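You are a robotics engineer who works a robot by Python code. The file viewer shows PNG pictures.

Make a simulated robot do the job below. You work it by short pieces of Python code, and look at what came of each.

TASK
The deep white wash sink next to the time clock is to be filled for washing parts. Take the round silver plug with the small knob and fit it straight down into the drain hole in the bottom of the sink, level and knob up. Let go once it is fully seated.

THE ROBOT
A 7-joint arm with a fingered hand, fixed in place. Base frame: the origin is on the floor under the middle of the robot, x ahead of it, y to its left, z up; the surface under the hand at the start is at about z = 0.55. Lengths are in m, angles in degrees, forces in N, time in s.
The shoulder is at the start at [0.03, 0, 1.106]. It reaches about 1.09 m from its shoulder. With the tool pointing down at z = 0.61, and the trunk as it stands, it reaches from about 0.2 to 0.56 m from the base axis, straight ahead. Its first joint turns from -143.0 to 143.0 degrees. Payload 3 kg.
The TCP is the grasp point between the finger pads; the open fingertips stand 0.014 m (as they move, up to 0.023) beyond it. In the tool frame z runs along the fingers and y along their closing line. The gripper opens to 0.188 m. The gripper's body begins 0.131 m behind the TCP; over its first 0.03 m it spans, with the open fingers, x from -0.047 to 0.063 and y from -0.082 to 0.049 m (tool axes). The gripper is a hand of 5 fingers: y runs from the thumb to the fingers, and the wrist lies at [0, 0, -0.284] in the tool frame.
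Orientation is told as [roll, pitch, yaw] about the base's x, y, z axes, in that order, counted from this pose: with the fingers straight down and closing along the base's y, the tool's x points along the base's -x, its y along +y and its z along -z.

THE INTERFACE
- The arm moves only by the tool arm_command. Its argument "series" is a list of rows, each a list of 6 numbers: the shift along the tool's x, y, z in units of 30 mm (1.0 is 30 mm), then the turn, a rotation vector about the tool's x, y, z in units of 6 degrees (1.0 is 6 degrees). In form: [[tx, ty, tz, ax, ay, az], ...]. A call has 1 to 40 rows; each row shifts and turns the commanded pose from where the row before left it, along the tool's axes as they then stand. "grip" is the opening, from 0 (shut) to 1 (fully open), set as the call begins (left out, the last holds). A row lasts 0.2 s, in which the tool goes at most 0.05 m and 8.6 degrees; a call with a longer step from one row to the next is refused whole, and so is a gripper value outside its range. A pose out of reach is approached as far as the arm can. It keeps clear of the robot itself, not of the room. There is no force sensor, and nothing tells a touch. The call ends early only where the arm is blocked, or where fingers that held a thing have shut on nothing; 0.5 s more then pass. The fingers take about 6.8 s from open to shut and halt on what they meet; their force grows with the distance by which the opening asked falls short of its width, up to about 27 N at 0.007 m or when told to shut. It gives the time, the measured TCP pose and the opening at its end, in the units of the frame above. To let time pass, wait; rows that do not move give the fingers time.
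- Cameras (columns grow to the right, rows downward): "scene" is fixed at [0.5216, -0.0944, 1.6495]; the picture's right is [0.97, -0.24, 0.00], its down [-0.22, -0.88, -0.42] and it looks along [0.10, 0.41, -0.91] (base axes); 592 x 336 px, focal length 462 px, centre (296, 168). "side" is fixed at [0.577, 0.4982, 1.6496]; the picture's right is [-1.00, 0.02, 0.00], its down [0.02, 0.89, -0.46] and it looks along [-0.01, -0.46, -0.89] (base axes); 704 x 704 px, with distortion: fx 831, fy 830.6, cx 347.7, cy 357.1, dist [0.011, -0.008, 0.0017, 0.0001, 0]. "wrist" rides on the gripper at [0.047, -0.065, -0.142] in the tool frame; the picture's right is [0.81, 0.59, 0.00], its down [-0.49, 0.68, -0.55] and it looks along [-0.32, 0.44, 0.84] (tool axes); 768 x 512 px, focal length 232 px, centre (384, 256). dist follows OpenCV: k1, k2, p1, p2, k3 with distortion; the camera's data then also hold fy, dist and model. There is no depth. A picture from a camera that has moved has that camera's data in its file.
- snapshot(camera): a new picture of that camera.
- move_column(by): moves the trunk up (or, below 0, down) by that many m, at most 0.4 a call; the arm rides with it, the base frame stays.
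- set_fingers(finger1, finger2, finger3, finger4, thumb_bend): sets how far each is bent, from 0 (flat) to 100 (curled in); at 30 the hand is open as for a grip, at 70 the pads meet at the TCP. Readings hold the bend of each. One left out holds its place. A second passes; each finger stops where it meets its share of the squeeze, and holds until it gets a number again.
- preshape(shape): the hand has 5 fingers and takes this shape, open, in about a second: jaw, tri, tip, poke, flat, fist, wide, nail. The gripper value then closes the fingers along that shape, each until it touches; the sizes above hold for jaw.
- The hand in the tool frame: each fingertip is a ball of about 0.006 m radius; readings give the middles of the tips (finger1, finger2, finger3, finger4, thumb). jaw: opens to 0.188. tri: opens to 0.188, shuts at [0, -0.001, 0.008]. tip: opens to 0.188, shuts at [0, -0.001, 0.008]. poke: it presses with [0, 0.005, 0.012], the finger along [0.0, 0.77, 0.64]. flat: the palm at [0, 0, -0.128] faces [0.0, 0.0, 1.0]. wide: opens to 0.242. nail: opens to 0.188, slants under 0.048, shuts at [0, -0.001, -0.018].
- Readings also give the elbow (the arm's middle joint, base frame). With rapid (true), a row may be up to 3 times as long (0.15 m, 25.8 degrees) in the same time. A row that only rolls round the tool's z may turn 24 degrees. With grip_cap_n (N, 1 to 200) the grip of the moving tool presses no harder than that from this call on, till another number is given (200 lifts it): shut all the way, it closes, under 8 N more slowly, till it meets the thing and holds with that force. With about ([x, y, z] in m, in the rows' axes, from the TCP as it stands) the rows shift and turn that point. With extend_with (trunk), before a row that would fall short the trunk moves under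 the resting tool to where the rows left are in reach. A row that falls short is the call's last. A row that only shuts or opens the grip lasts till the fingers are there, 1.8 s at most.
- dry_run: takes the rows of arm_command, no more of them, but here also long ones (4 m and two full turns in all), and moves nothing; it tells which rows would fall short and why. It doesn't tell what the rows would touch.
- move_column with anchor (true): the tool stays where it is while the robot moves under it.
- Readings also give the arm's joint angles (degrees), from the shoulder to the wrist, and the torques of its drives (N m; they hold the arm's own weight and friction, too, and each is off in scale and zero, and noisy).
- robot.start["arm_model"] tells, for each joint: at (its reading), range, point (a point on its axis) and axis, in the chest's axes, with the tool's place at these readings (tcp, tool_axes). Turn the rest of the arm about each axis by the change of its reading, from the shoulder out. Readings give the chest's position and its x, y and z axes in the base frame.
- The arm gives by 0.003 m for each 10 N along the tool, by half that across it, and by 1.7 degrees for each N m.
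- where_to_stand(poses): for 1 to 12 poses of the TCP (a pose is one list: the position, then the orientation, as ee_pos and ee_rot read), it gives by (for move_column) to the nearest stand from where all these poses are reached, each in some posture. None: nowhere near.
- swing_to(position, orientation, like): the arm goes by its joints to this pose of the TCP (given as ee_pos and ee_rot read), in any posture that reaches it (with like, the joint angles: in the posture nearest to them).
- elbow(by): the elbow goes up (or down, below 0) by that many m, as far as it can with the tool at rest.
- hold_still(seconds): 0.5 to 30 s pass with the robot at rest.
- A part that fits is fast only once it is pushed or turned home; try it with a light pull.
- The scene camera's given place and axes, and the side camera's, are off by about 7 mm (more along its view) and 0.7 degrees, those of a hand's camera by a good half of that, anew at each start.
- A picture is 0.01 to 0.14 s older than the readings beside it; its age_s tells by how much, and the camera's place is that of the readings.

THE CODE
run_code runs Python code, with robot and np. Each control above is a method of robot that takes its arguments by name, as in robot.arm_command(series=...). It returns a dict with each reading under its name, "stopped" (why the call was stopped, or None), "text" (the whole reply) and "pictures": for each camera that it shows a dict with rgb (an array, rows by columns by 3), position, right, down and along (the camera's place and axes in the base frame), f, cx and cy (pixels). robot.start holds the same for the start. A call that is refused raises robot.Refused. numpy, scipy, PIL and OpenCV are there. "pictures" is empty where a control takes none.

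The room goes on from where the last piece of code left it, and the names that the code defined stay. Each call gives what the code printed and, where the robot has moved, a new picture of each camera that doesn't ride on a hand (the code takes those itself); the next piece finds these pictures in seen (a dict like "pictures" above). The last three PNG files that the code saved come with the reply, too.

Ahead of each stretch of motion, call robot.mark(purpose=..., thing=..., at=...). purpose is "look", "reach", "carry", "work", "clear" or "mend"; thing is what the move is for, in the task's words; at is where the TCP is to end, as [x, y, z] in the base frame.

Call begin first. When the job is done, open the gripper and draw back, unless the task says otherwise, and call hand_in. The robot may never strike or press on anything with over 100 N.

Request:
begin()

```text
The code runs in /workdir/runs/start0.
t: 0.0
ee_pos: [0.3844, 0.3561, 1.0689]
ee_rot: [0.0, 0.0, 0.0]
finger_gap: 0.1878
shape: jaw
bend: [30.0, 30.0, 30.0, 30.0, 30.0]
fingertips: [[0.0953, -0.0313, 0.0079], [0.0583, 0.0811, 0.0077], [-0.0587, 0.0802, 0.0076], [-0.0945, -0.0312, 0.0083], [0.0005, -0.1, 0.0077]]
joint angles: [-40.2, 13.0, -4.2, 17.7, 6.9, 23.3, -47.0]
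joint torques: [0.43, -15.63, 0.49, -4.08, -0.15, 0.16, -0.03]
elbow: [0.2547, 0.2332, 1.4908]
trunk travel left (down, up): [-0.214, 0.276]
chest position: [0.0001, -0.0001, 1.1908]
chest axes: [[1.0, 0.0004, 0.0], [-0.0004, 1.0, 0.0], [0.0, 0.0, 1.0]]
at 0 s; pictures: scene, side
```

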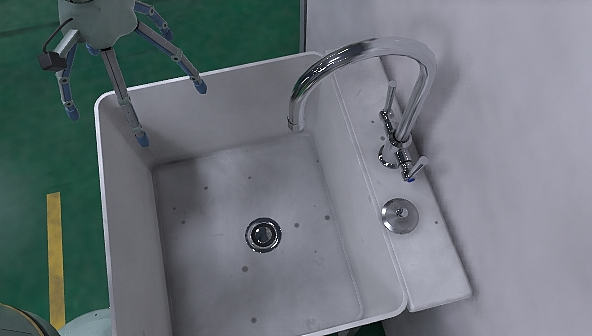

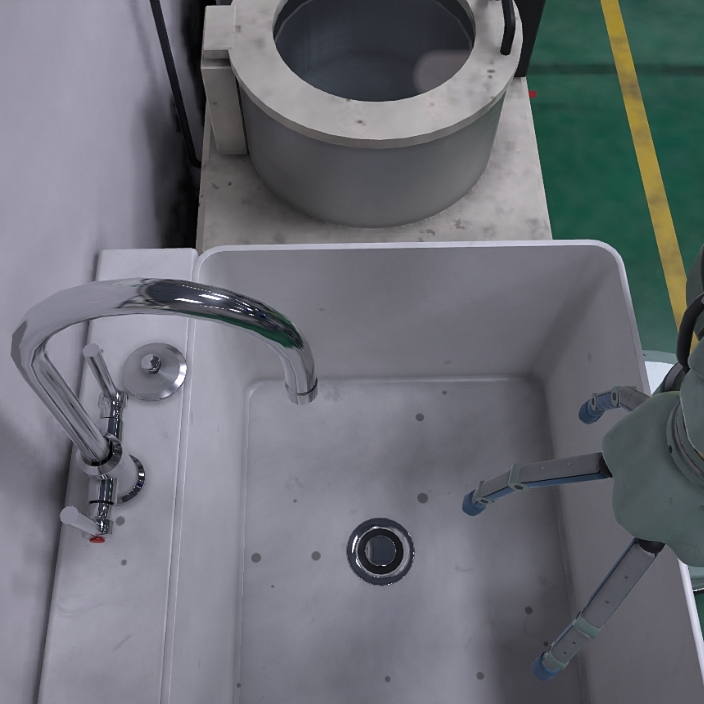

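```python
from PIL import Image
import cv2, json
S=robot.start
print({k:v for k,v in S.items() if k not in('pictures','text')})
for k,p in S['pictures'].items():
    print(k,{a:b for a,b in p.items() if a!='rgb'})
def crop(p,box,s,name):
    im=Image.fromarray(p['rgb']).crop(box); im=im.resize((im.width*s,im.height*s),Image.BICUBIC); im.save(name)
w=robot.snapshot(camera='wrist')
print(w['text'])
Image.fromarray(w['pictures']['wrist']['rgb']).save('w.png')
crop(S['pictures']['scene'],(360,170,440,250),10,'a.png')
crop(S['pictures']['side'],(105,320,205,420),8,'b.png')
```

```text
{'stopped': None, 't': 0.0, 'ee_pos': [0.3844, 0.3561, 1.0689], 'ee_rot': [0.0, 0.0, 0.0], 'finger_gap': 0.1878, 'shape': 'jaw', 'bend': [30.0, 30.0, 30.0, 30.0, 30.0], 'fingertips': [[0.0953, -0.0313, 0.0079], [0.0583, 0.0811, 0.0077], [-0.0587, 0.0802, 0.0076], [-0.0945, -0.0312, 0.0083], [0.0005, -0.1, 0.0077]], 'joint angles': [-40.2, 13.0, -4.2, 17.7, 6.9, 23.3, -47.0], 'joint torques': [0.43, -15.63, 0.49, -4.08, -0.15, 0.16, -0.03], 'elbow': [0.2547, 0.2332, 1.4908], 'trunk travel left (down, up)': [-0.214, 0.276], 'chest position': [0.0001, -0.0001, 1.1908], 'chest axes': [[1.0, 0.0004, 0.0], [-0.0004, 1.0, 0.0], [0.0, 0.0, 1.0]], 'arm_model': {'at': [-40.17, 13.01, -4.18, 17.74, 6.9, 23.28, -46.97], 'range': [[-141.0, 141.0], [-24.0, 37.0], [-36.0, 36.0], [-17.0, 37.0], [-164.0, 164.0], [-39.0, 39.0], [-172.0, 172.0]], 'point': [[0.03, 0.0, -0.085], [0.0607, 0.0259, 0.1135], [0.1161, 0.0785, 0.2076], [0.2548, 0.2343, 0.3], [0.2963, 0.2732, 0.2791], [0.3847, 0.3557, 0.1624], [0.3847, 0.3557, 0.1024]], 'axis': [[0.0, 0.0, -1.0], [-1.9353, 2.2923, 0.0], [1.1872, 1.0024, -1.2592], [-2.8326, 2.7879, -0.4515], [0.6858, 0.6411, -0.3445], [-2.0487, 2.1916, -0.0003], [0.0002, 0.0001, -1.0]], 'slides':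 [False, False, False, False, False, False, False], 'tcp': [0.3847, 0.3557, -0.1215], 'tool_axes': [[-1.0, -0.0006, -0.0002], [-0.0006, 1.0, 0.0001], [0.0002, 0.0001, -1.0]]}}
scene {'position': array([ 0.5216, -0.0944,  1.6495]), 'right': array([ 0.9714, -0.2373,  0.    ]), 'down': array([-0.2154, -0.882 , -0.4191]), 'along': array([ 0.0994,  0.4071, -0.908 ]), 'f': 461.6, 'cx': 296.0, 'cy': 168.0, 'age_s': 0.07}
wrist {'position': array([0.3369, 0.2903, 1.211 ]), 'right': array([-0.8102,  0.5862,  0.0023]), 'down': array([0.4925, 0.6786, 0.5449]), 'along': array([ 0.3179,  0.4426, -0.8385]), 'f': 232.3, 'cx': 384.0, 'cy': 256.0, 'age_s': 0.034}
side {'position': array([0.577 , 0.4982, 1.6496]), 'right': array([-0.9999,  0.0172,  0.    ]), 'down': array([ 0.0153,  0.8899, -0.4559]), 'along': array([-0.0078, -0.4558, -0.89  ]), 'f': 831.0, 'cx': 347.7, 'cy': 357.1, 'fy': 830.6, 'dist': array([ 0.011 , -0.008 ,  0.0017,  0.0001,  0.    ]), 'model': 'radial', 'age_s': 0.091}
taken
at 0 s; pictures: w.png, a.png, b.png
```

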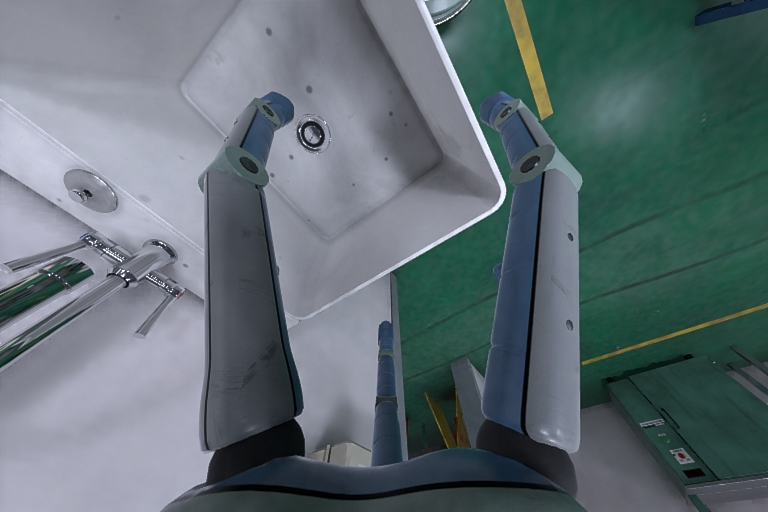

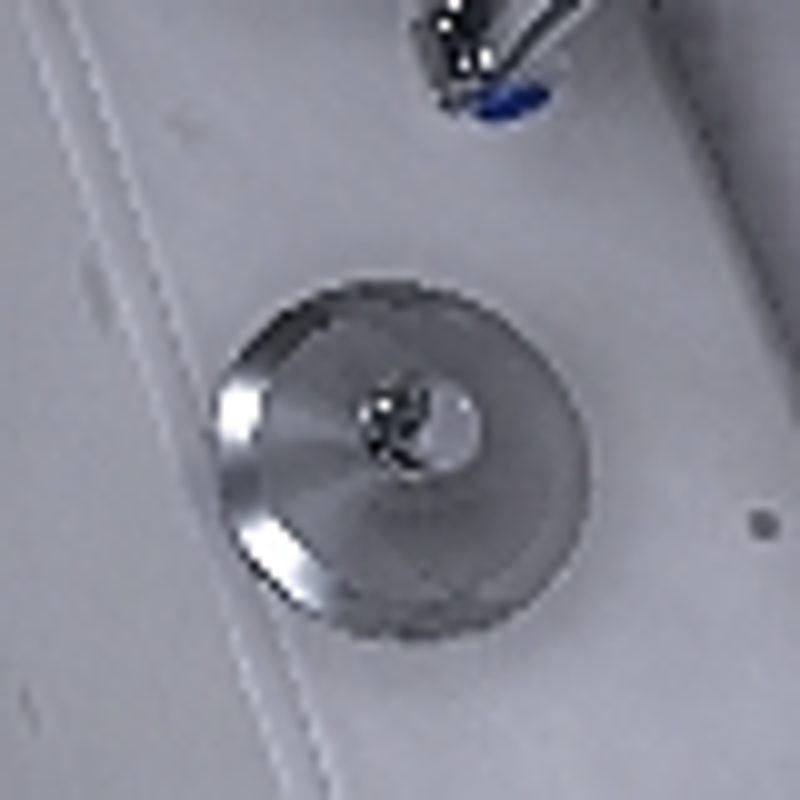

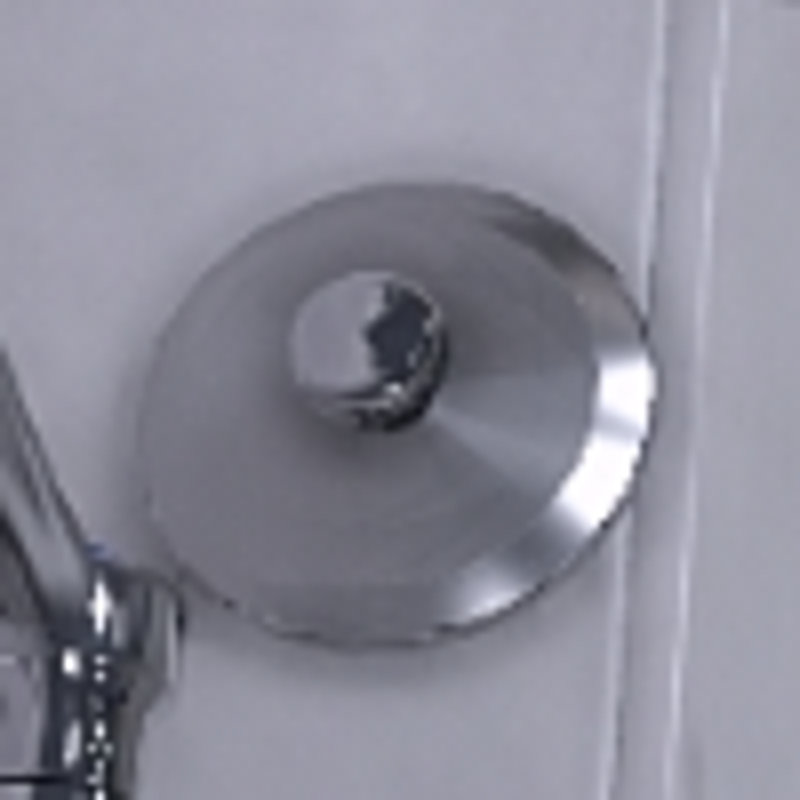

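```python
P0=dict(S['pictures']); P0['wrist']=w['pictures']['wrist']
crop(P0['scene'],(233,205,293,265),12,'a.png')
crop(P0['side'],(330,500,430,600),8,'b.png')
im1=Image.fromarray(P0['wrist']['rgb']).crop((50,150,130,230)).resize((720,720),Image.BICUBIC)
im2=Image.fromarray(P0['wrist']['rgb']).crop((283,103,343,163)).resize((720,720),Image.BICUBIC)
im=Image.new('RGB',(1440,720)); im.paste(im1,(0,0)); im.paste(im2,(720,0)); im.save('c.png')
```

```text
at 0 s; pictures: a.png, b.png, c.png
```

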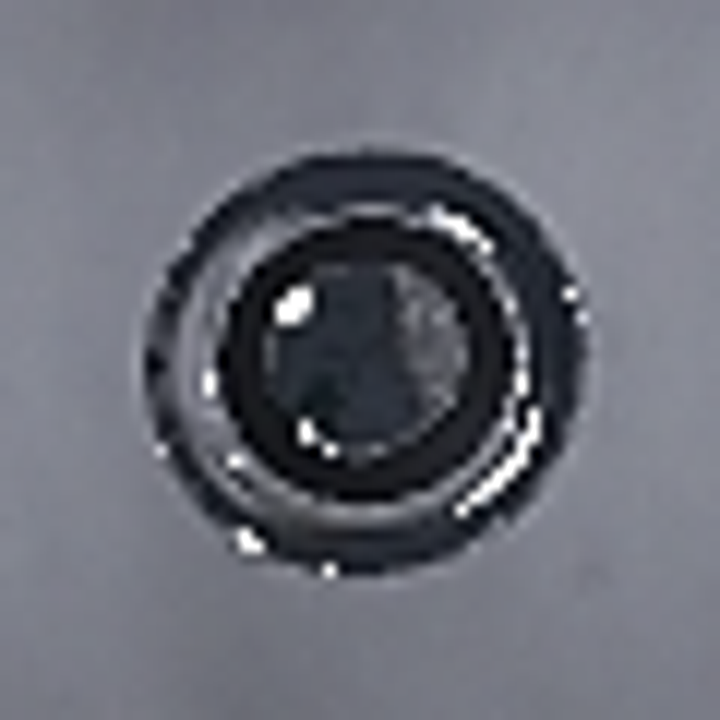

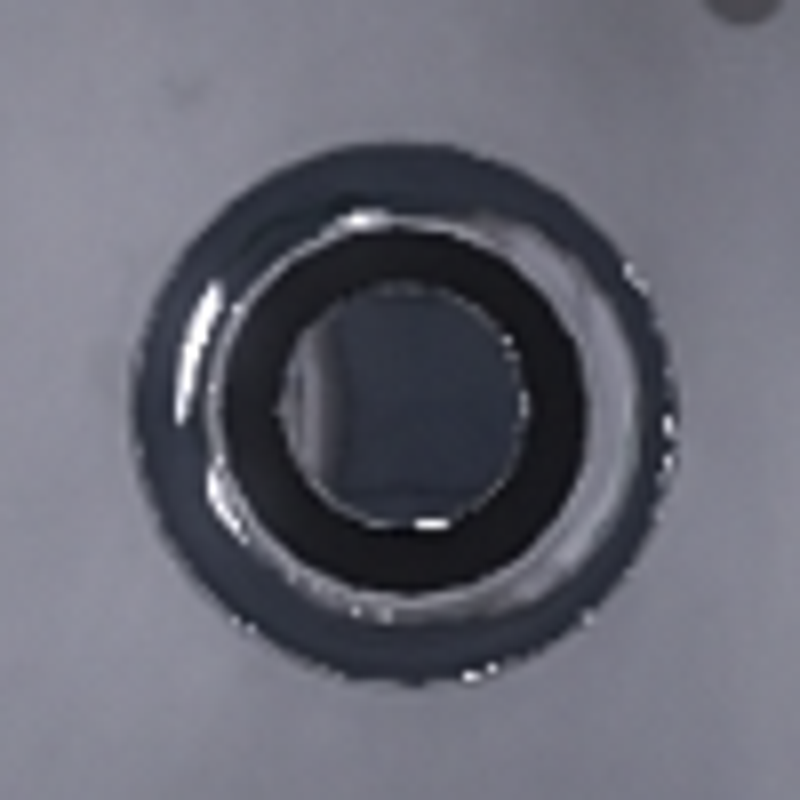

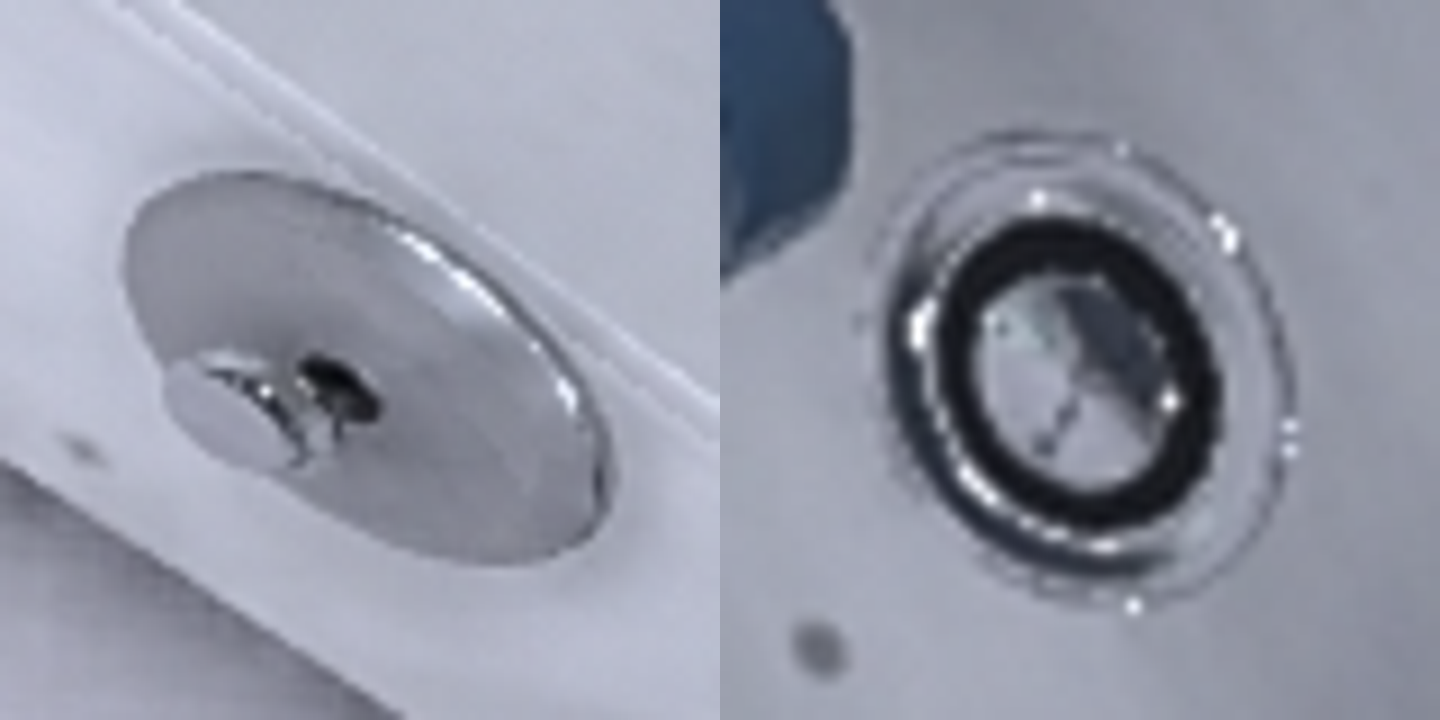

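```python
def ray(p,uv):
    u,v=uv
    fx=p['f']; fy=p.get('fy',fx)
    x=(u-p['cx'])/fx; y=(v-p['cy'])/fy
    if 'dist' in p:
        K=np.array([[fx,0,p['cx']],[0,fy,p['cy']],[0,0,1.]])
        x,y=cv2.undistortPoints(np.array([[[u,v]]],float),K,np.array(p['dist']))[0,0]
    d=np.array(p['along'])+x*np.array(p['right'])+y*np.array(p['down'])
    return np.array(p['position']),d/np.linalg.norm(d)
def proj(p,X):
    d=np.asarray(X)-np.array(p['position'])
    z=d@np.array(p['along']); x=d@np.array(p['right'])/z; y=d@np.array(p['down'])/z
    if 'dist' in p:
        k1,k2,p1,p2,k3=p['dist']; r2=x*x+y*y; c=1+k1*r2+k2*r2*r2
        x,y=x*c+2*p1*x*y+p2*(r2+2*x*x), y*c+p1*(r2+2*y*y)+2*p2*x*y
    return np.stack([p['cx']+p['f']*x,p['cy']+p.get('fy',p['f'])*y],-1)
def tri(obs):
    A=np.zeros((3,3));b=np.zeros(3)
    for p,uv in obs:
        o,d=ray(p,uv); M=np.eye(3)-np.outer(d,d); A+=M;b+=M@o
    X=np.linalg.solve(A,b)
    return X.round(4),[ (proj(p,X)-uv).round(1) for p,uv in obs]
def onz(p,uv,z):
    o,d=ray(p,uv); return o+d*(z-o[2])/d[2]
sc,sd,wr=P0['scene'],P0['side'],P0['wrist']
F={
'drain':[(233+366/12,205+361/12),(330+405/8,500+413/8),(283+(1085-720)/12,103+367/12)],
'drain_in':[(233+366/12,205+358/12),(330+403/8,500+406/8),(283+(1076-720)/12,103+382/12)],
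'plugdisc':[(360+405/10,170+459/10),(105+397/8,320+415/8),(50+368/9,150+369/9)],
'knob':[(360+435/10,170+423/10),(105+365/8,320+335/8),(50+232/9,150+418/9)],
'spot1':[(245.3,269),(422.8,498.3),(308,89)],
'spot2':[(297,225.5),(316,556),(291.2,157.2)],
}
for k,v in F.items():
    print(k,tri(list(zip((sc,sd,wr),v))),tri(list(zip((sc,sd),v)))[0],tri(list(zip((sd,wr),v[1:])))[0])
G={'spout':[(296,127),(303,397)],'bluecap':[(411,180),(107,394)],'bluelever':[(424,160),(92,350)],'redlever':[(392,84),(69,515)],'base':[(392,155),(120,478)],'ledgecorner':[(472,294),(100,250)],'rim':[(408,310),(198,250)]}
for k,v in G.items(): print(k,tri(list(zip((sc,sd),v))))
crop(sc,(260,10,500,336),4,'a.png')
crop(sd,(0,230,340,580),3,'b.png')
crop(wr,(0,0,384,384),3,'c.png')
```

```text
drain (array([0.5214, 0.2341, 0.5595]), [array([0.4, 1.6]), array([6. , 4.6]), array([-3.1,  1.4])]) [0.5256 0.2325 0.5768] [0.5246 0.2276 0.5308]
drain_in (array([0.5223, 0.2343, 0.5642]), [array([0.6, 1.1]), array([5.7, 4.8]), array([-3. ,  0.6])]) [0.5258 0.2322 0.5799] [0.5253 0.2292 0.5418]
plugdisc (array([0.7678, 0.1168, 0.8631]), [array([1.3, 2.6]), array([5. , 6.3]), array([-5. ,  2.2])]) [0.7661 0.1178 0.8786] [0.7765 0.108  0.8497]
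knob (array([0.7683, 0.1165, 0.8845]), [array([1.2, 2.4]), array([4.4, 7.1]), array([-6.2,  1.5])]) [0.7662 0.1169 0.8998] [0.7758 0.1089 0.8735]
spot1 (array([0.4633, 0.1634, 0.5648]), [array([0.5, 1.1]), array([5.1, 3.6]), array([-2.8,  0.9])]) [0.4673 0.1626 0.5781] [0.465  0.1548 0.5356]
spot2 (array([0.607 , 0.2387, 0.5595]), [array([0.6, 1.4]), array([5.3, 4.9]), array([-2.7,  0.8])]) [0.6092 0.2368 0.5768] [0.6119 0.2336 0.538 ]
spout (array([0.6042, 0.2323, 1.0632]), [array([ 1.9, -0.3]), array([3.6, 0.4])])
bluecap (array([0.7949, 0.1631, 0.9226]), [array([ 4.1, -1.1]), array([7.6, 1.3])])
bluelever (array([0.7903, 0.1597, 1.0082]), [array([ 2.1, -0.6]), array([3.8, 0.8])])
redlever (array([0.7893, 0.3063, 1.0074]), [array([ 2.5, -0.8]), array([5.7, 0.9])])
base (array([0.7884, 0.2331, 0.8827]), [array([ 1.8, -0.5]), array([3.6, 0.6])])
ledgecorner (array([ 0.8396, -0.0371,  0.8741]), [array([ 3.6, -0.8]), array([5.3, 1.3])])
rim (array([ 0.7295, -0.0362,  0.8732]), [array([ 3.9, -0.8]), array([5.7, 1.1])])
at 0 s; pictures: a.png, b.png, c.png
```

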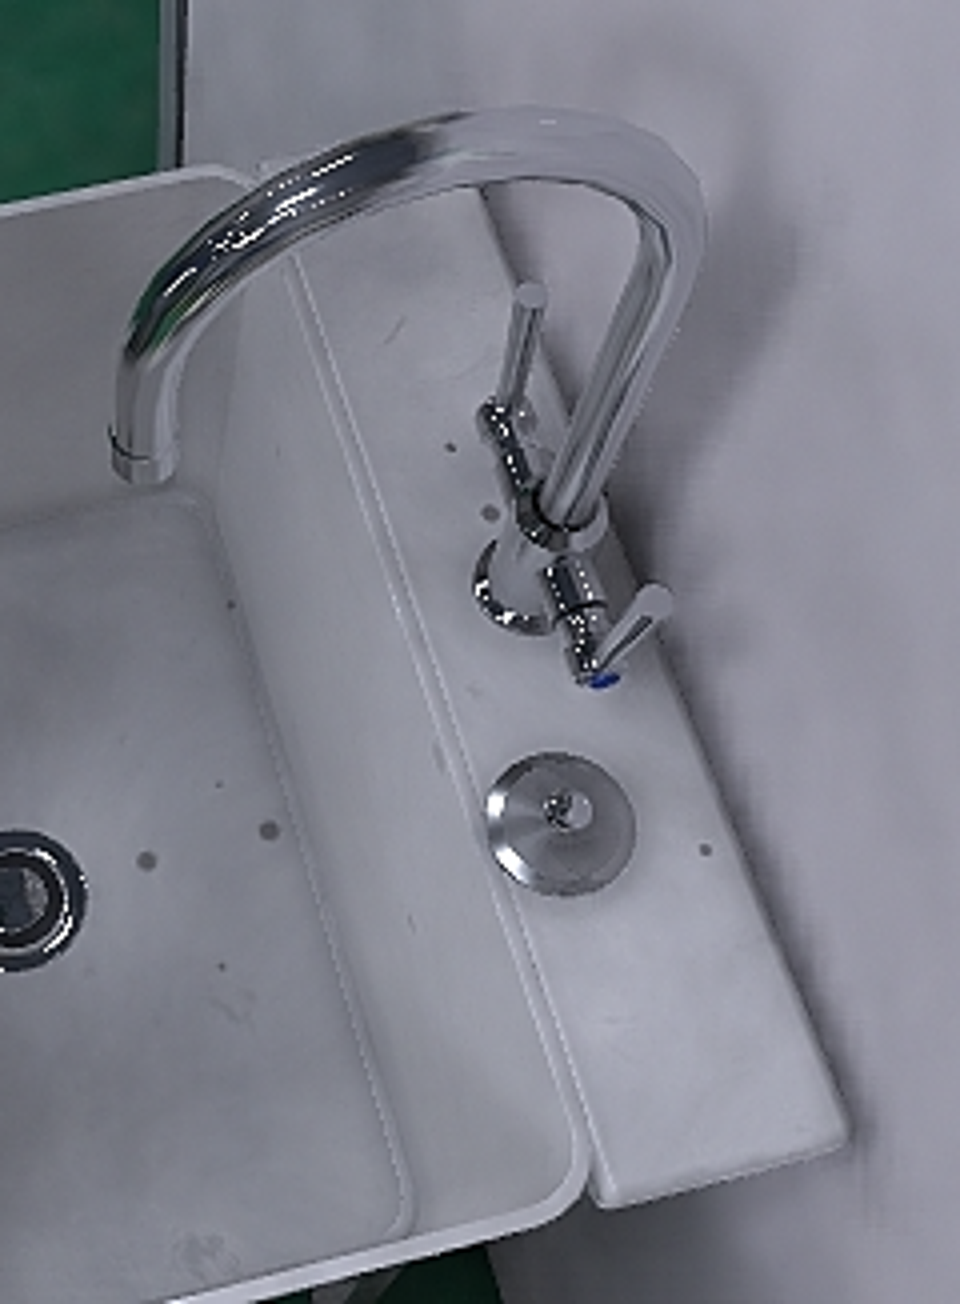

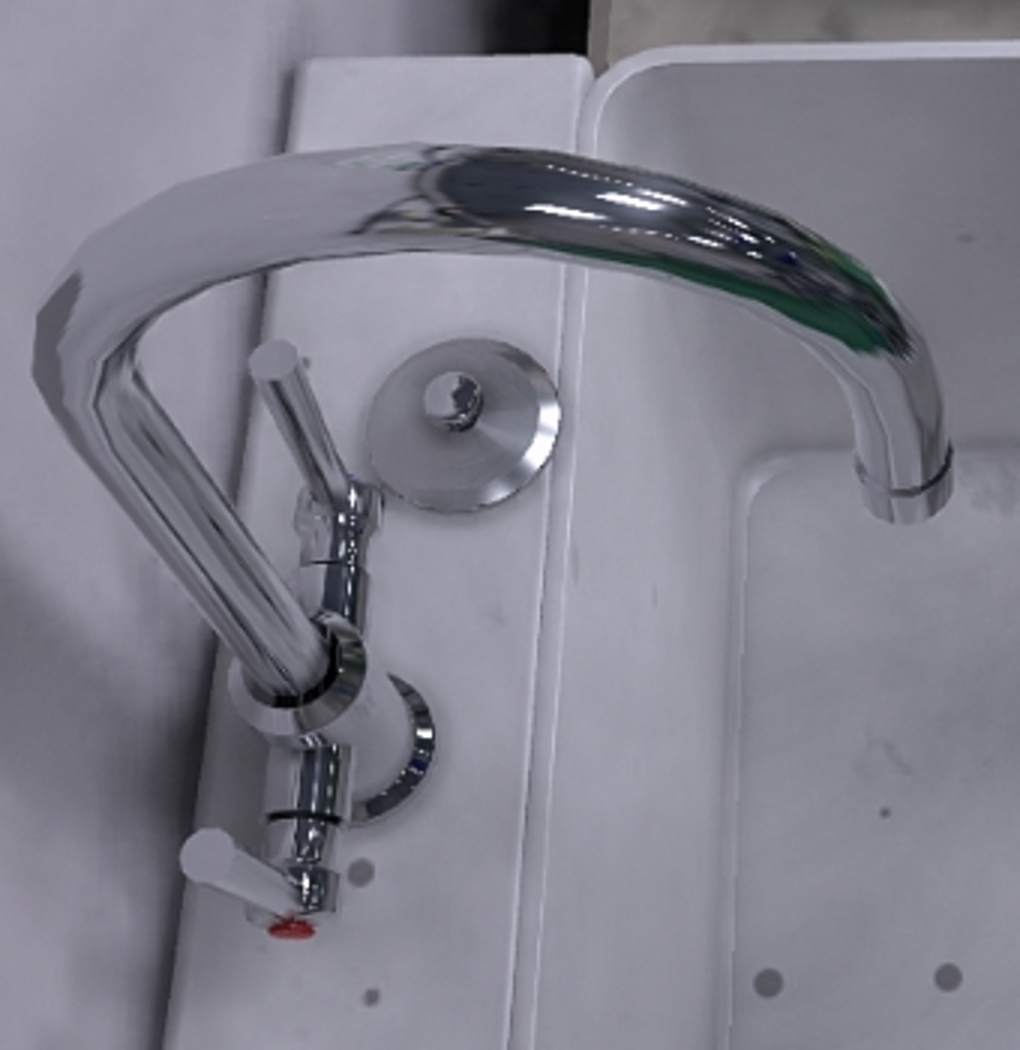

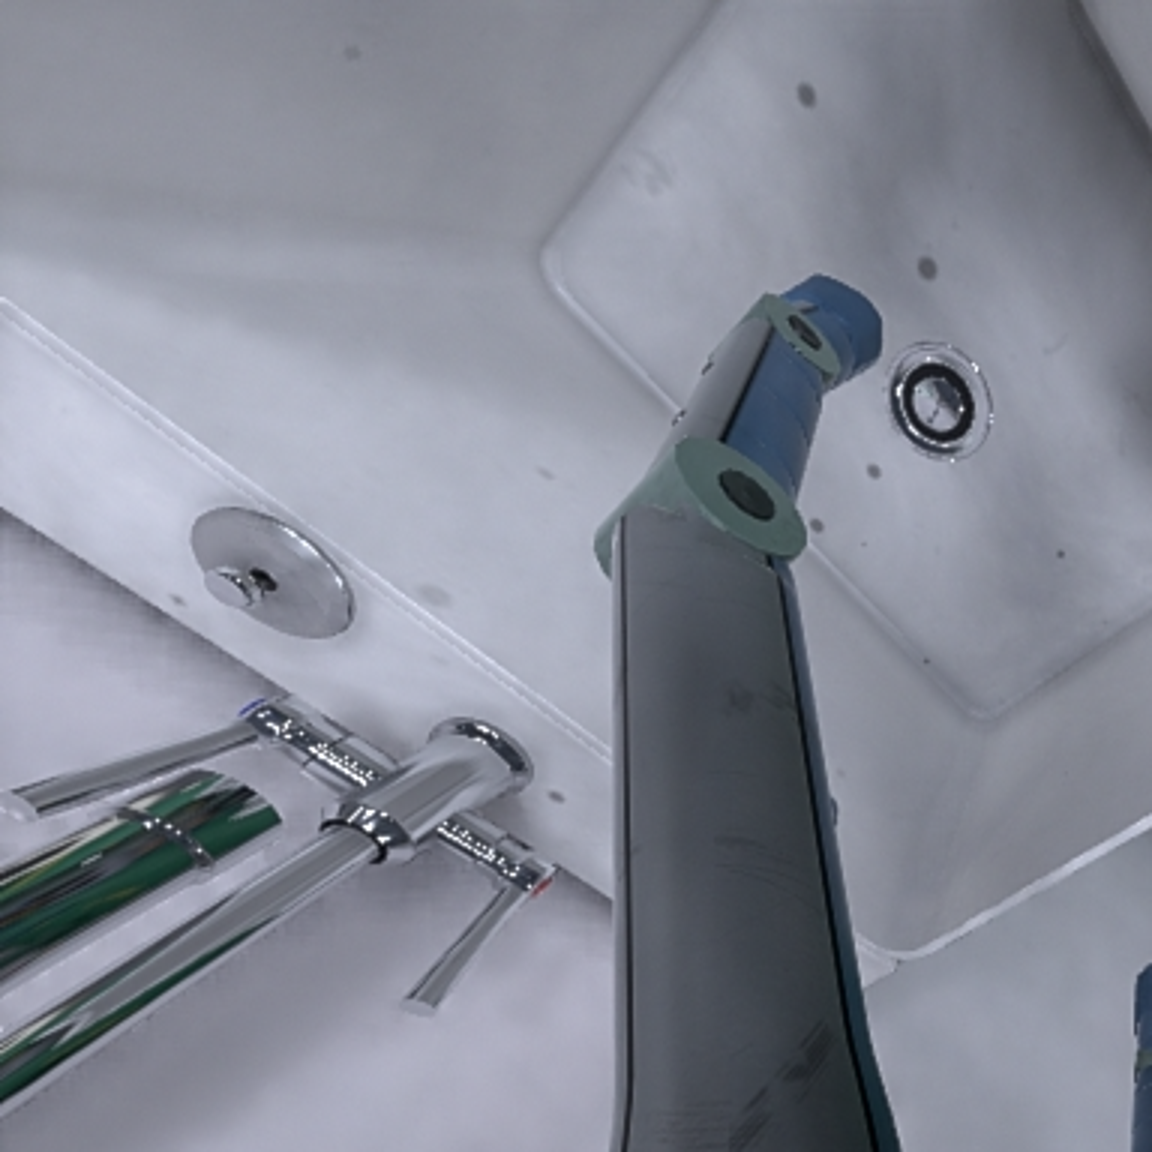

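```python
from scipy.spatial.transform import Rotation as Rot
from PIL import ImageDraw
R0=np.diag([-1.,1,-1])
def Rof(rpy): return Rot.from_euler('xyz',rpy,degrees=True).as_matrix()@R0
def tips(r): return np.array(r['ee_pos'])+np.array(r['fingertips'])@Rof(r['ee_rot']).T
def over(p,box,s,pts,name=None,lines=()):
    im=Image.fromarray(p['rgb']).crop(box); im=im.resize((int(im.width*s),int(im.height*s)),Image.BICUBIC)
    d=ImageDraw.Draw(im)
    for X in pts:
        u,v=(proj(p,X)-box[:2])*s; d.ellipse((u-3,v-3,u+3,v+3),outline='red')
    for L in lines:
        q=(proj(p,np.array(L))-box[:2])*s; d.line([tuple(a) for a in q],fill='yellow')
    if name: im.save(name)
    return im
over(sc,(20,0,240,170),5,tips(S),'a.png')
over(sd,(440,360,704,704),3.5,tips(S),'b.png')
over(wr,(180,70,600,400),3,tips(S),'c.png')
print(robot.where_to_stand(poses=[[0.768,0.115,0.885,0,0,-27]]))
print(robot.where_to_stand(poses=[[0.523,0.232,0.57,0,0,-27]]))
print(robot.where_to_stand(poses=[[0.768,0.115,0.885,0,0,-27],[0.74,0.07,0.96,0,0,-27],[0.523,0.232,0.57,0,0,-27]]))
```

```text
{'stopped': None, 'text': 'by: None', 'by': None, 'pictures': {}}
{'stopped': None, 'text': 'by: -0.1', 'by': -0.1, 'pictures': {}}
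{'stopped': None, 'text': 'by: None', 'by': None, 'pictures': {}}
at 0 s; pictures: scene, side, a.png, b.png, c.png
```

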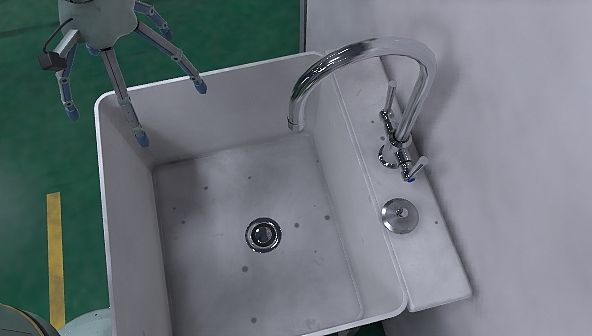

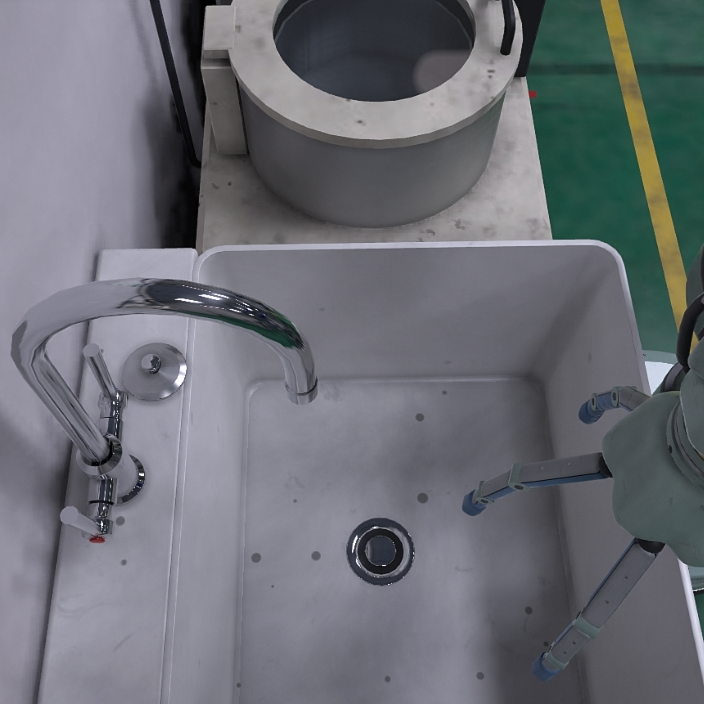

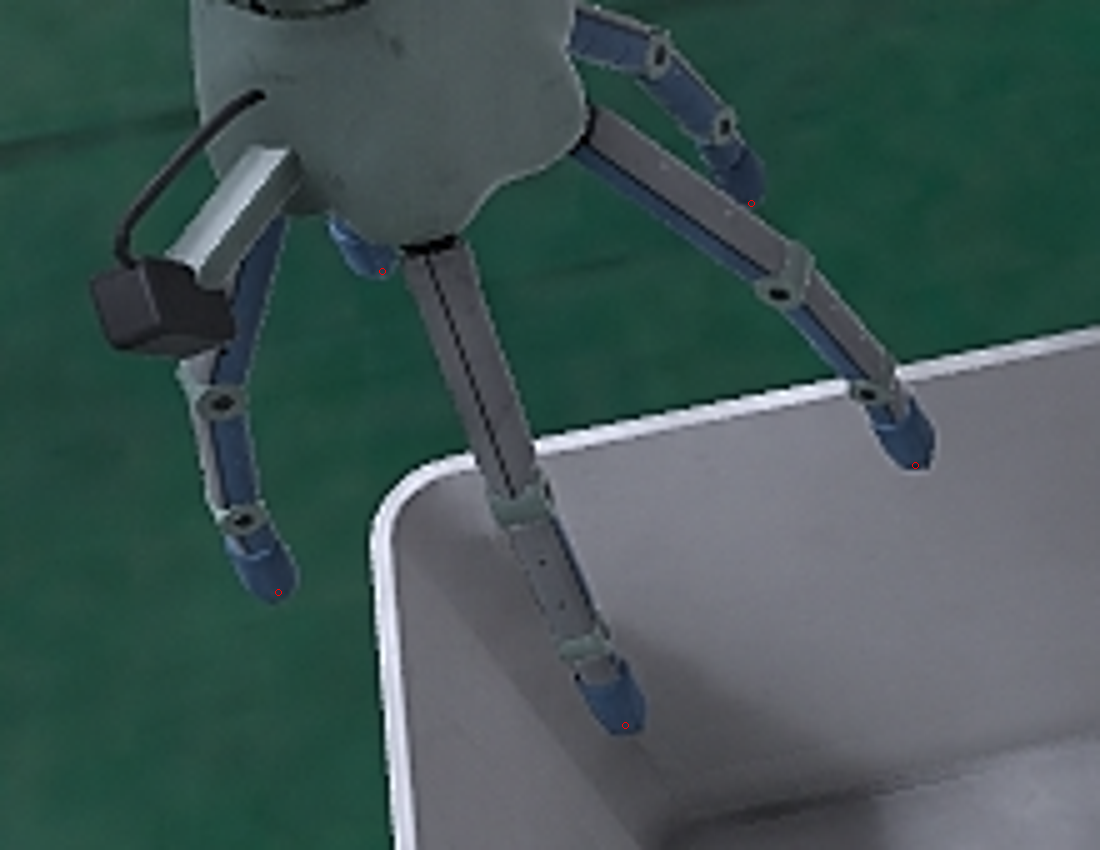

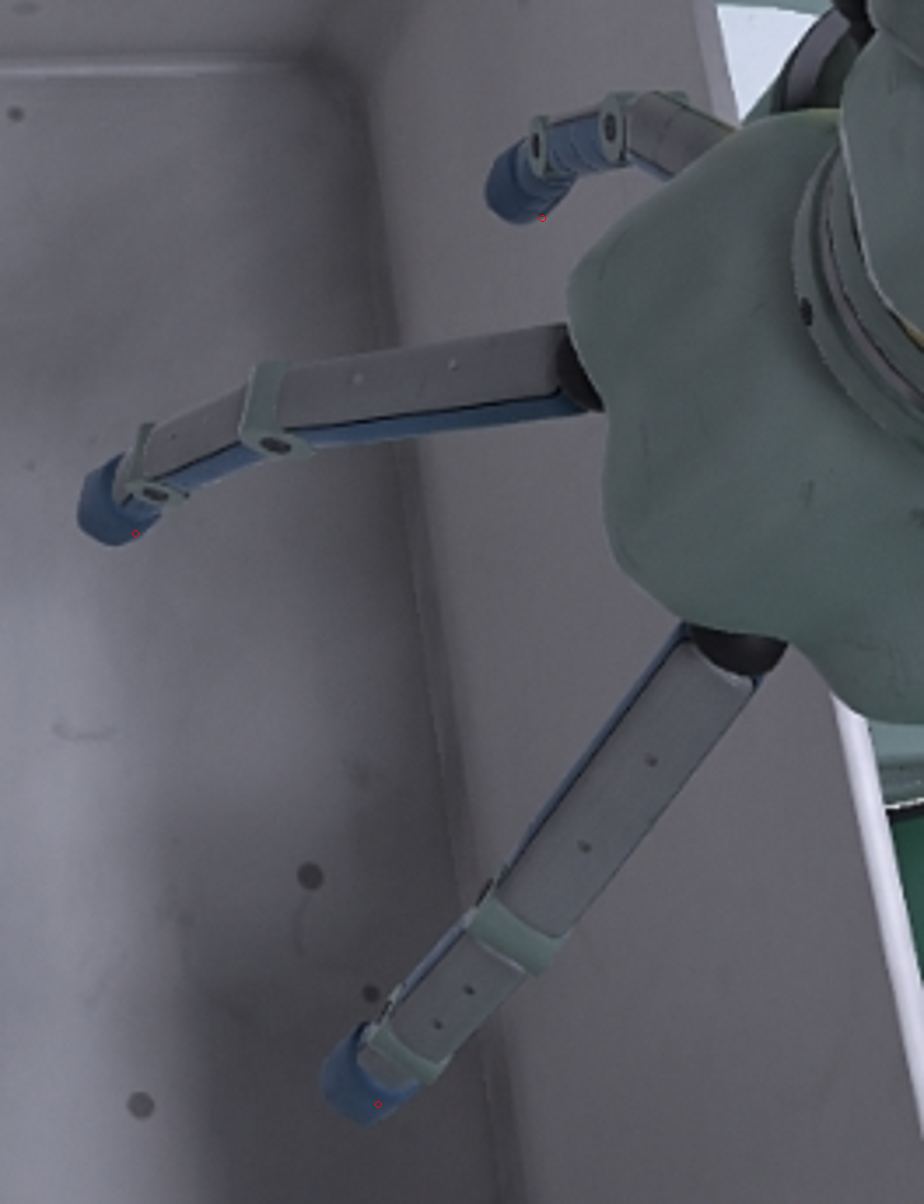

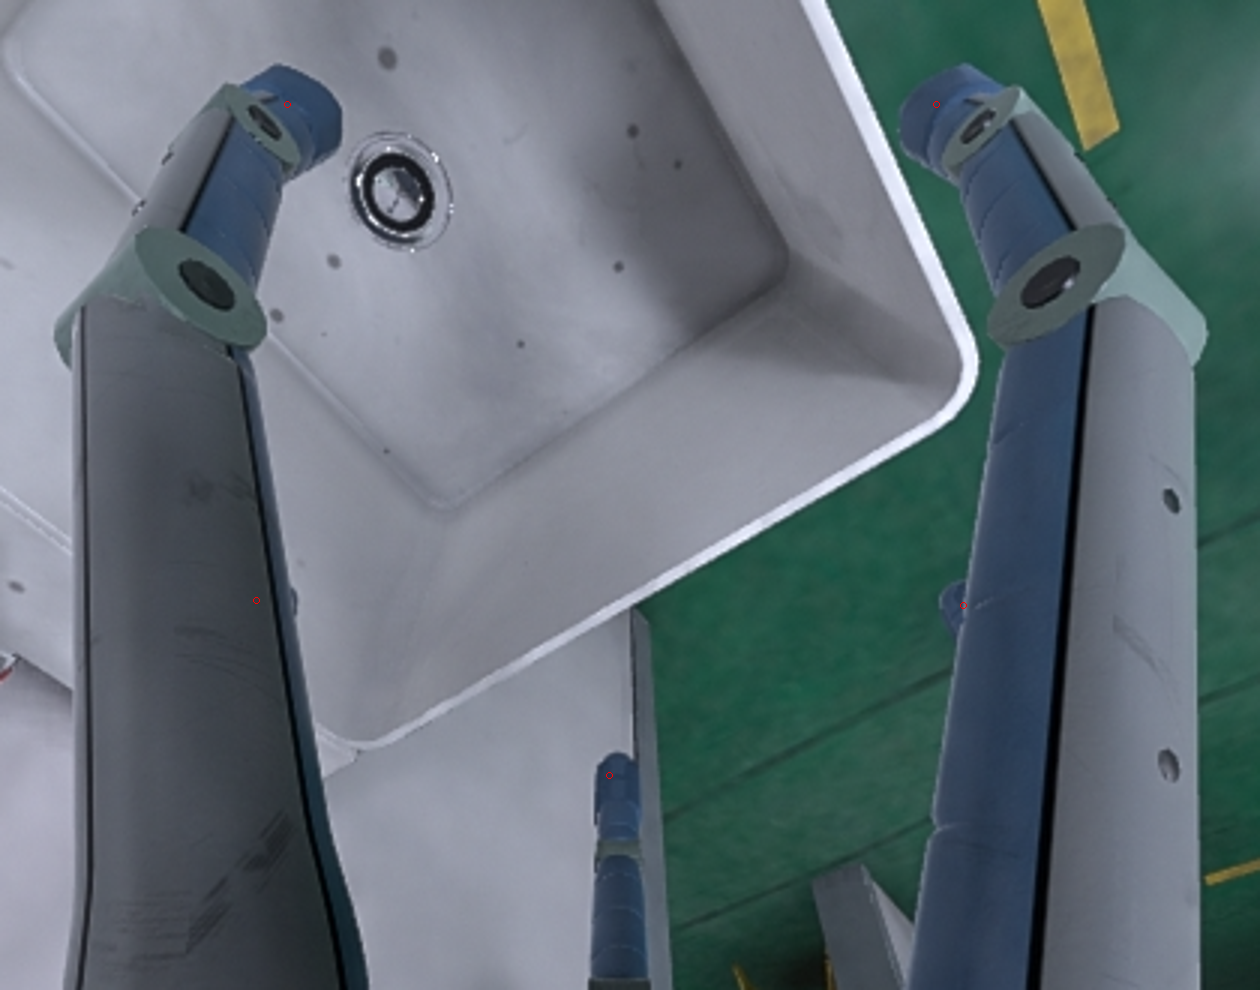

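```python
def lean(tilt,az,yaw):
    # the wrist is displaced toward azimuth az
    ax=np.array([-np.sin(np.radians(az)),np.cos(np.radians(az)),0])
    return (Rot.from_rotvec(ax*np.radians(tilt))*Rot.from_euler('z',yaw,degrees=True)).as_matrix()@R0
def rpy(R): return Rot.from_matrix(R@R0).as_euler('xyz',degrees=True)
for az in (190,215):
  for t in (0,3,6,9,12,15,20,25,30):
    R=lean(t,az,-27)
    print(az,t,robot.where_to_stand(poses=[[0.768,0.115,0.885,*rpy(R)]])['by'],robot.where_to_stand(poses=[[0.768,0.115,0.92,*rpy(R)]])['by'],robot.where_to_stand(poses=[[0.523,0.232,0.57,*rpy(R)]])['by'])
for x in (0.70,0.72,0.74,0.75,0.76):
    print(x,robot.where_to_stand(poses=[[x,0.115,0.885,0,0,-27]])['by'])
```

```text
190 0 None None -0.1
190 3 None None -0.1
190 6 None None -0.1
190 9 None None -0.1
190 12 None None 0.0
190 15 None None 0.0
190 20 0.0 0.0 0.0
190 25 0.0 0.0 0.0
190 30 0.0 0.0 0.0
215 0 None None -0.1
215 3 None None -0.1
215 6 None None -0.1
215 9 None None -0.1
215 12 None None 0.0
215 15 None None 0.0
215 20 0.0 0.0 0.0
215 25 0.0 0.0 0.0
215 30 0.0 0.0 0.0
0.7 None
0.72 None
0.74 None
0.75 None
0.76 None
at 0 s; pictures: scene, side
```

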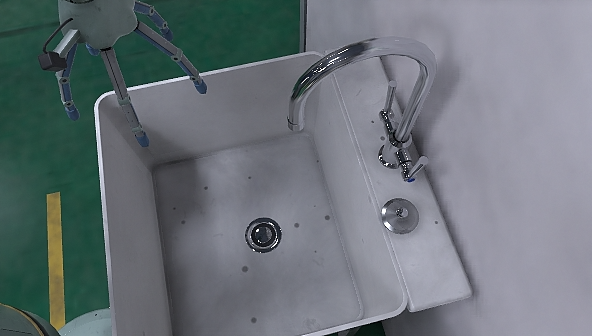

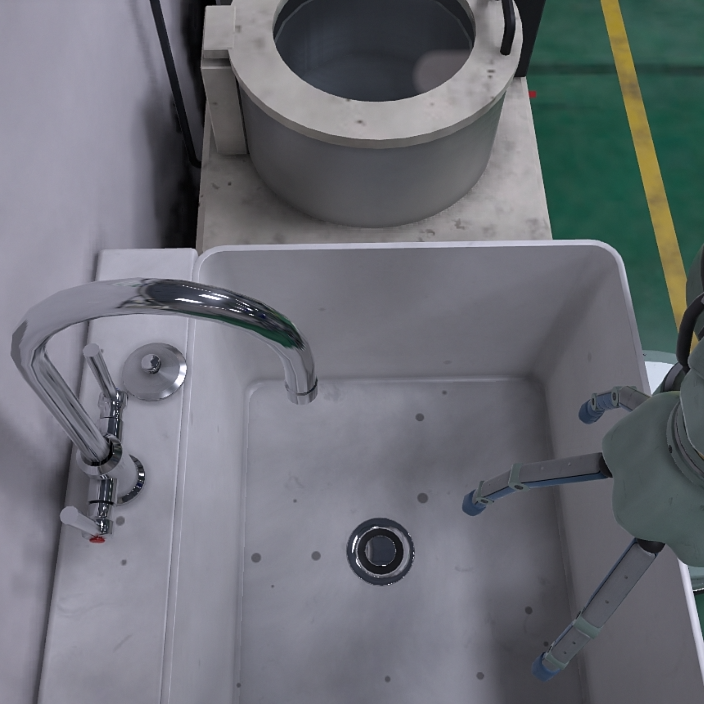

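```python
from scipy.spatial.transform import Slerp
from scipy.optimize import least_squares
def rows_from(p,R,path):
    rows=[]
    for q,Q in path:
        rows.append([*(R.T@(np.array(q)-p)/0.03),*(np.degrees(Rot.from_matrix(R.T@Q).as_rotvec())/6)])
        p,R=np.array(q),Q
    return [[float(a) for a in r] for r in rows]
def bez(P,Ra,Rb,n,ease=True,rotend=1.0):
    from math import comb
    P=np.array(P,float); m=len(P)-1
    t=np.linspace(0,1,400); C=sum(comb(m,i)*((1-t)**(m-i)*t**i)[:,None]*P[i] for i in range(m+1))
    s=np.r_[0,np.cumsum(np.linalg.norm(np.diff(C,axis=0),axis=1))]; s/=s[-1]
    u=np.arange(1,n+1)/n
    if ease: u=0.35*u+0.65*(3*u*u-2*u**3)
    sl=Slerp([0,1],Rot.from_matrix([Ra,Rb]))
    return [(np.array([np.interp(a,s,C[:,k]) for k in range(3)]),sl(min(1,a/rotend)).as_matrix()) for a in u]
p0=np.array(S['ee_pos']); Rs=Rof(S['ee_rot'])
for az,t in ((207,16),(207,18),(207,19),(207,20),(195,16),(195,17),(195,18)):
    Rg=lean(t,az,-27)
    path=bez([p0,(0.42,0.12,1.05),(0.56,0.01,1.02),(0.728,0.09,0.945)],Rs,Rg,26)+[((0.748,0.1,0.915),Rg),((0.77,0.115,0.90),Rg),((0.77,0.115,0.88),Rg)]
    d=robot.dry_run(series=rows_from(p0,Rs,path)); print(az,t,d['text'])
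print(min(np.linalg.norm((q-Q[:,2]*h)[:2]-[0.604,0.232]) for q,Q in path for h in (0,0.1,0.2,0.3)))
```

```text
207 16 would fall short: row 28 (row 28: the arm can't take that pose from this posture; short by 0.014 m and 0.0 degrees; no clear posture reaches the last pose from here; it does with the tool turned by [13.0, -7.0, 2.0] degrees about the base axes; with extend_with the robot looks for a place from which the rows are in reach)
fingertips at the last pose, as now bent (base frame): [[0.677, 0.132, 0.85], [0.756, 0.214, 0.881], [0.858, 0.159, 0.9], [0.842, 0.044, 0.881], [0.73, 0.028, 0.85]]
207 18 every row is in reach
fingertips at the last pose, as now bent (base frame): [[0.677, 0.133, 0.848], [0.755, 0.214, 0.882], [0.858, 0.159, 0.904], [0.842, 0.045, 0.882], [0.731, 0.029, 0.848]]
207 19 every row is in reach
fingertips at the last pose, as now bent (base frame): [[0.678, 0.133, 0.846], [0.755, 0.214, 0.883], [0.857, 0.159, 0.905], [0.842, 0.044, 0.883], [0.731, 0.029, 0.846]]
207 20 every row is in reach
fingertips at the last pose, as now bent (base frame): [[0.679, 0.134, 0.846], [0.756, 0.214, 0.884], [0.857, 0.159, 0.908], [0.842, 0.045, 0.884], [0.732, 0.029, 0.846]]
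195 16 would fall short: row 28 (row 28: the arm can't take that pose from this posture; short by 0.008 m and 0.0 degrees; no clear posture reaches the last pose from here; it does with the tool turned by [13.0, -7.0, 3.0] degrees about the base axes; with extend_with the robot looks for a place from which the rows are in reach)
fingertips at the last pose, as now bent (base frame): [[0.677, 0.132, 0.848], [0.756, 0.214, 0.876], [0.858, 0.16, 0.9], [0.841, 0.044, 0.887], [0.729, 0.027, 0.854]]
195 17 every row is in reach
fingertips at the last pose, as now bent (base frame): [[0.678, 0.132, 0.846], [0.757, 0.214, 0.876], [0.858, 0.16, 0.902], [0.841, 0.044, 0.888], [0.73, 0.027, 0.853]]
195 18 every row is in reach
fingertips at the last pose, as now bent (base frame): [[0.678, 0.132, 0.844], [0.756, 0.214, 0.876], [0.858, 0.16, 0.903], [0.841, 0.044, 0.888], [0.731, 0.027, 0.852]]
0.16038840489100692
at 0 s; pictures: scene, side
```

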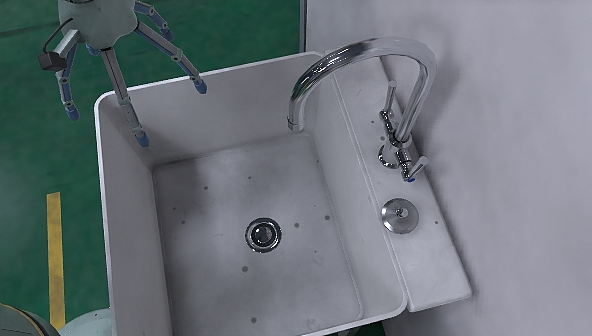

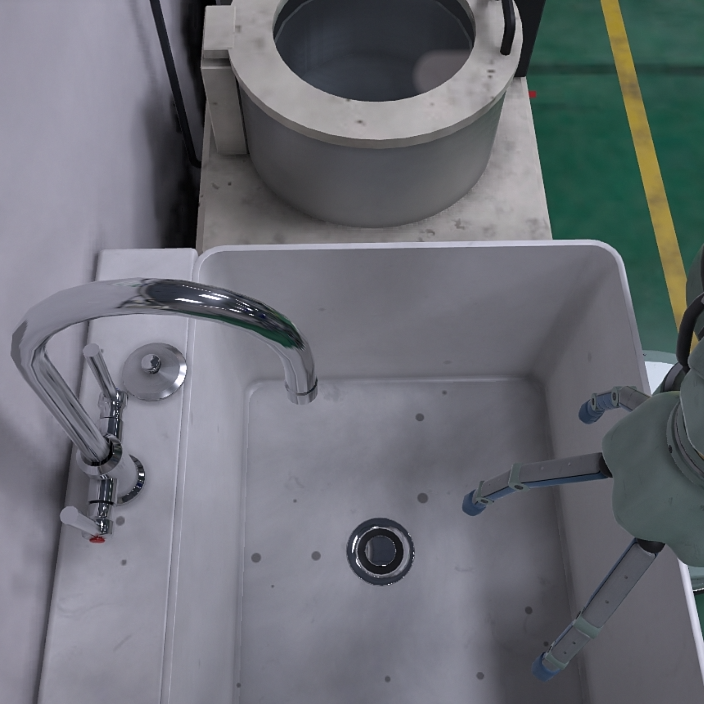

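```python
Rg=lean(18.5,200,-27)
pre=np.array([0.708,0.085,0.95])
path=bez([p0,(0.42,0.12,1.05),(0.55,0.02,1.03),pre],Rs,Rg,22)
robot.mark(purpose='reach',thing='round silver plug',at=[0.768,0.115,0.885])
r1=robot.arm_command(series=rows_from(p0,Rs,path),grip=0.38)
print(r1['text'])
def snap():
    return {c:robot.snapshot(camera=c)['pictures'][c] for c in ('scene','side','wrist')}
P1=snap()
Image.fromarray(P1['wrist']['rgb']).resize((1536,1024),Image.BICUBIC).save('w.png')
```

```text
t: 5.0
ee_pos: [0.7076, 0.0836, 0.9499]
ee_rot: [13.7, -12.4, -28.5]
finger_gap: 0.0719
shape: jaw
bend: [55.0, 55.0, 55.0, 55.0, 55.0]
fingertips: [[0.0402, -0.013, 0.0077], [0.0247, 0.0341, 0.008], [-0.0255, 0.0338, 0.0079], [-0.0399, -0.0131, 0.0066], [0.0002, -0.042, 0.0065]]
joint angles: [-17.3, 22.3, 9.6, 11.5, -1.0, 16.2, -64.2]
joint torques: [0.37, -19.05, -1.77, -4.91, -0.12, -0.11, -0.18]
elbow: [0.4377, 0.0396, 1.3556]
joints allow a turn about the tool's z of: [240.0, -110.0]
trunk travel left (down, up): [-0.214, 0.276]
chest position: [-0.0001, -0.0002, 1.1908]
chest axes: [[1.0, 0.0, 0.0002], [0.0, 1.0, 0.0001], [-0.0002, -0.0001, 1.0]]
at 5 s; pictures: scene, side, w.png
```

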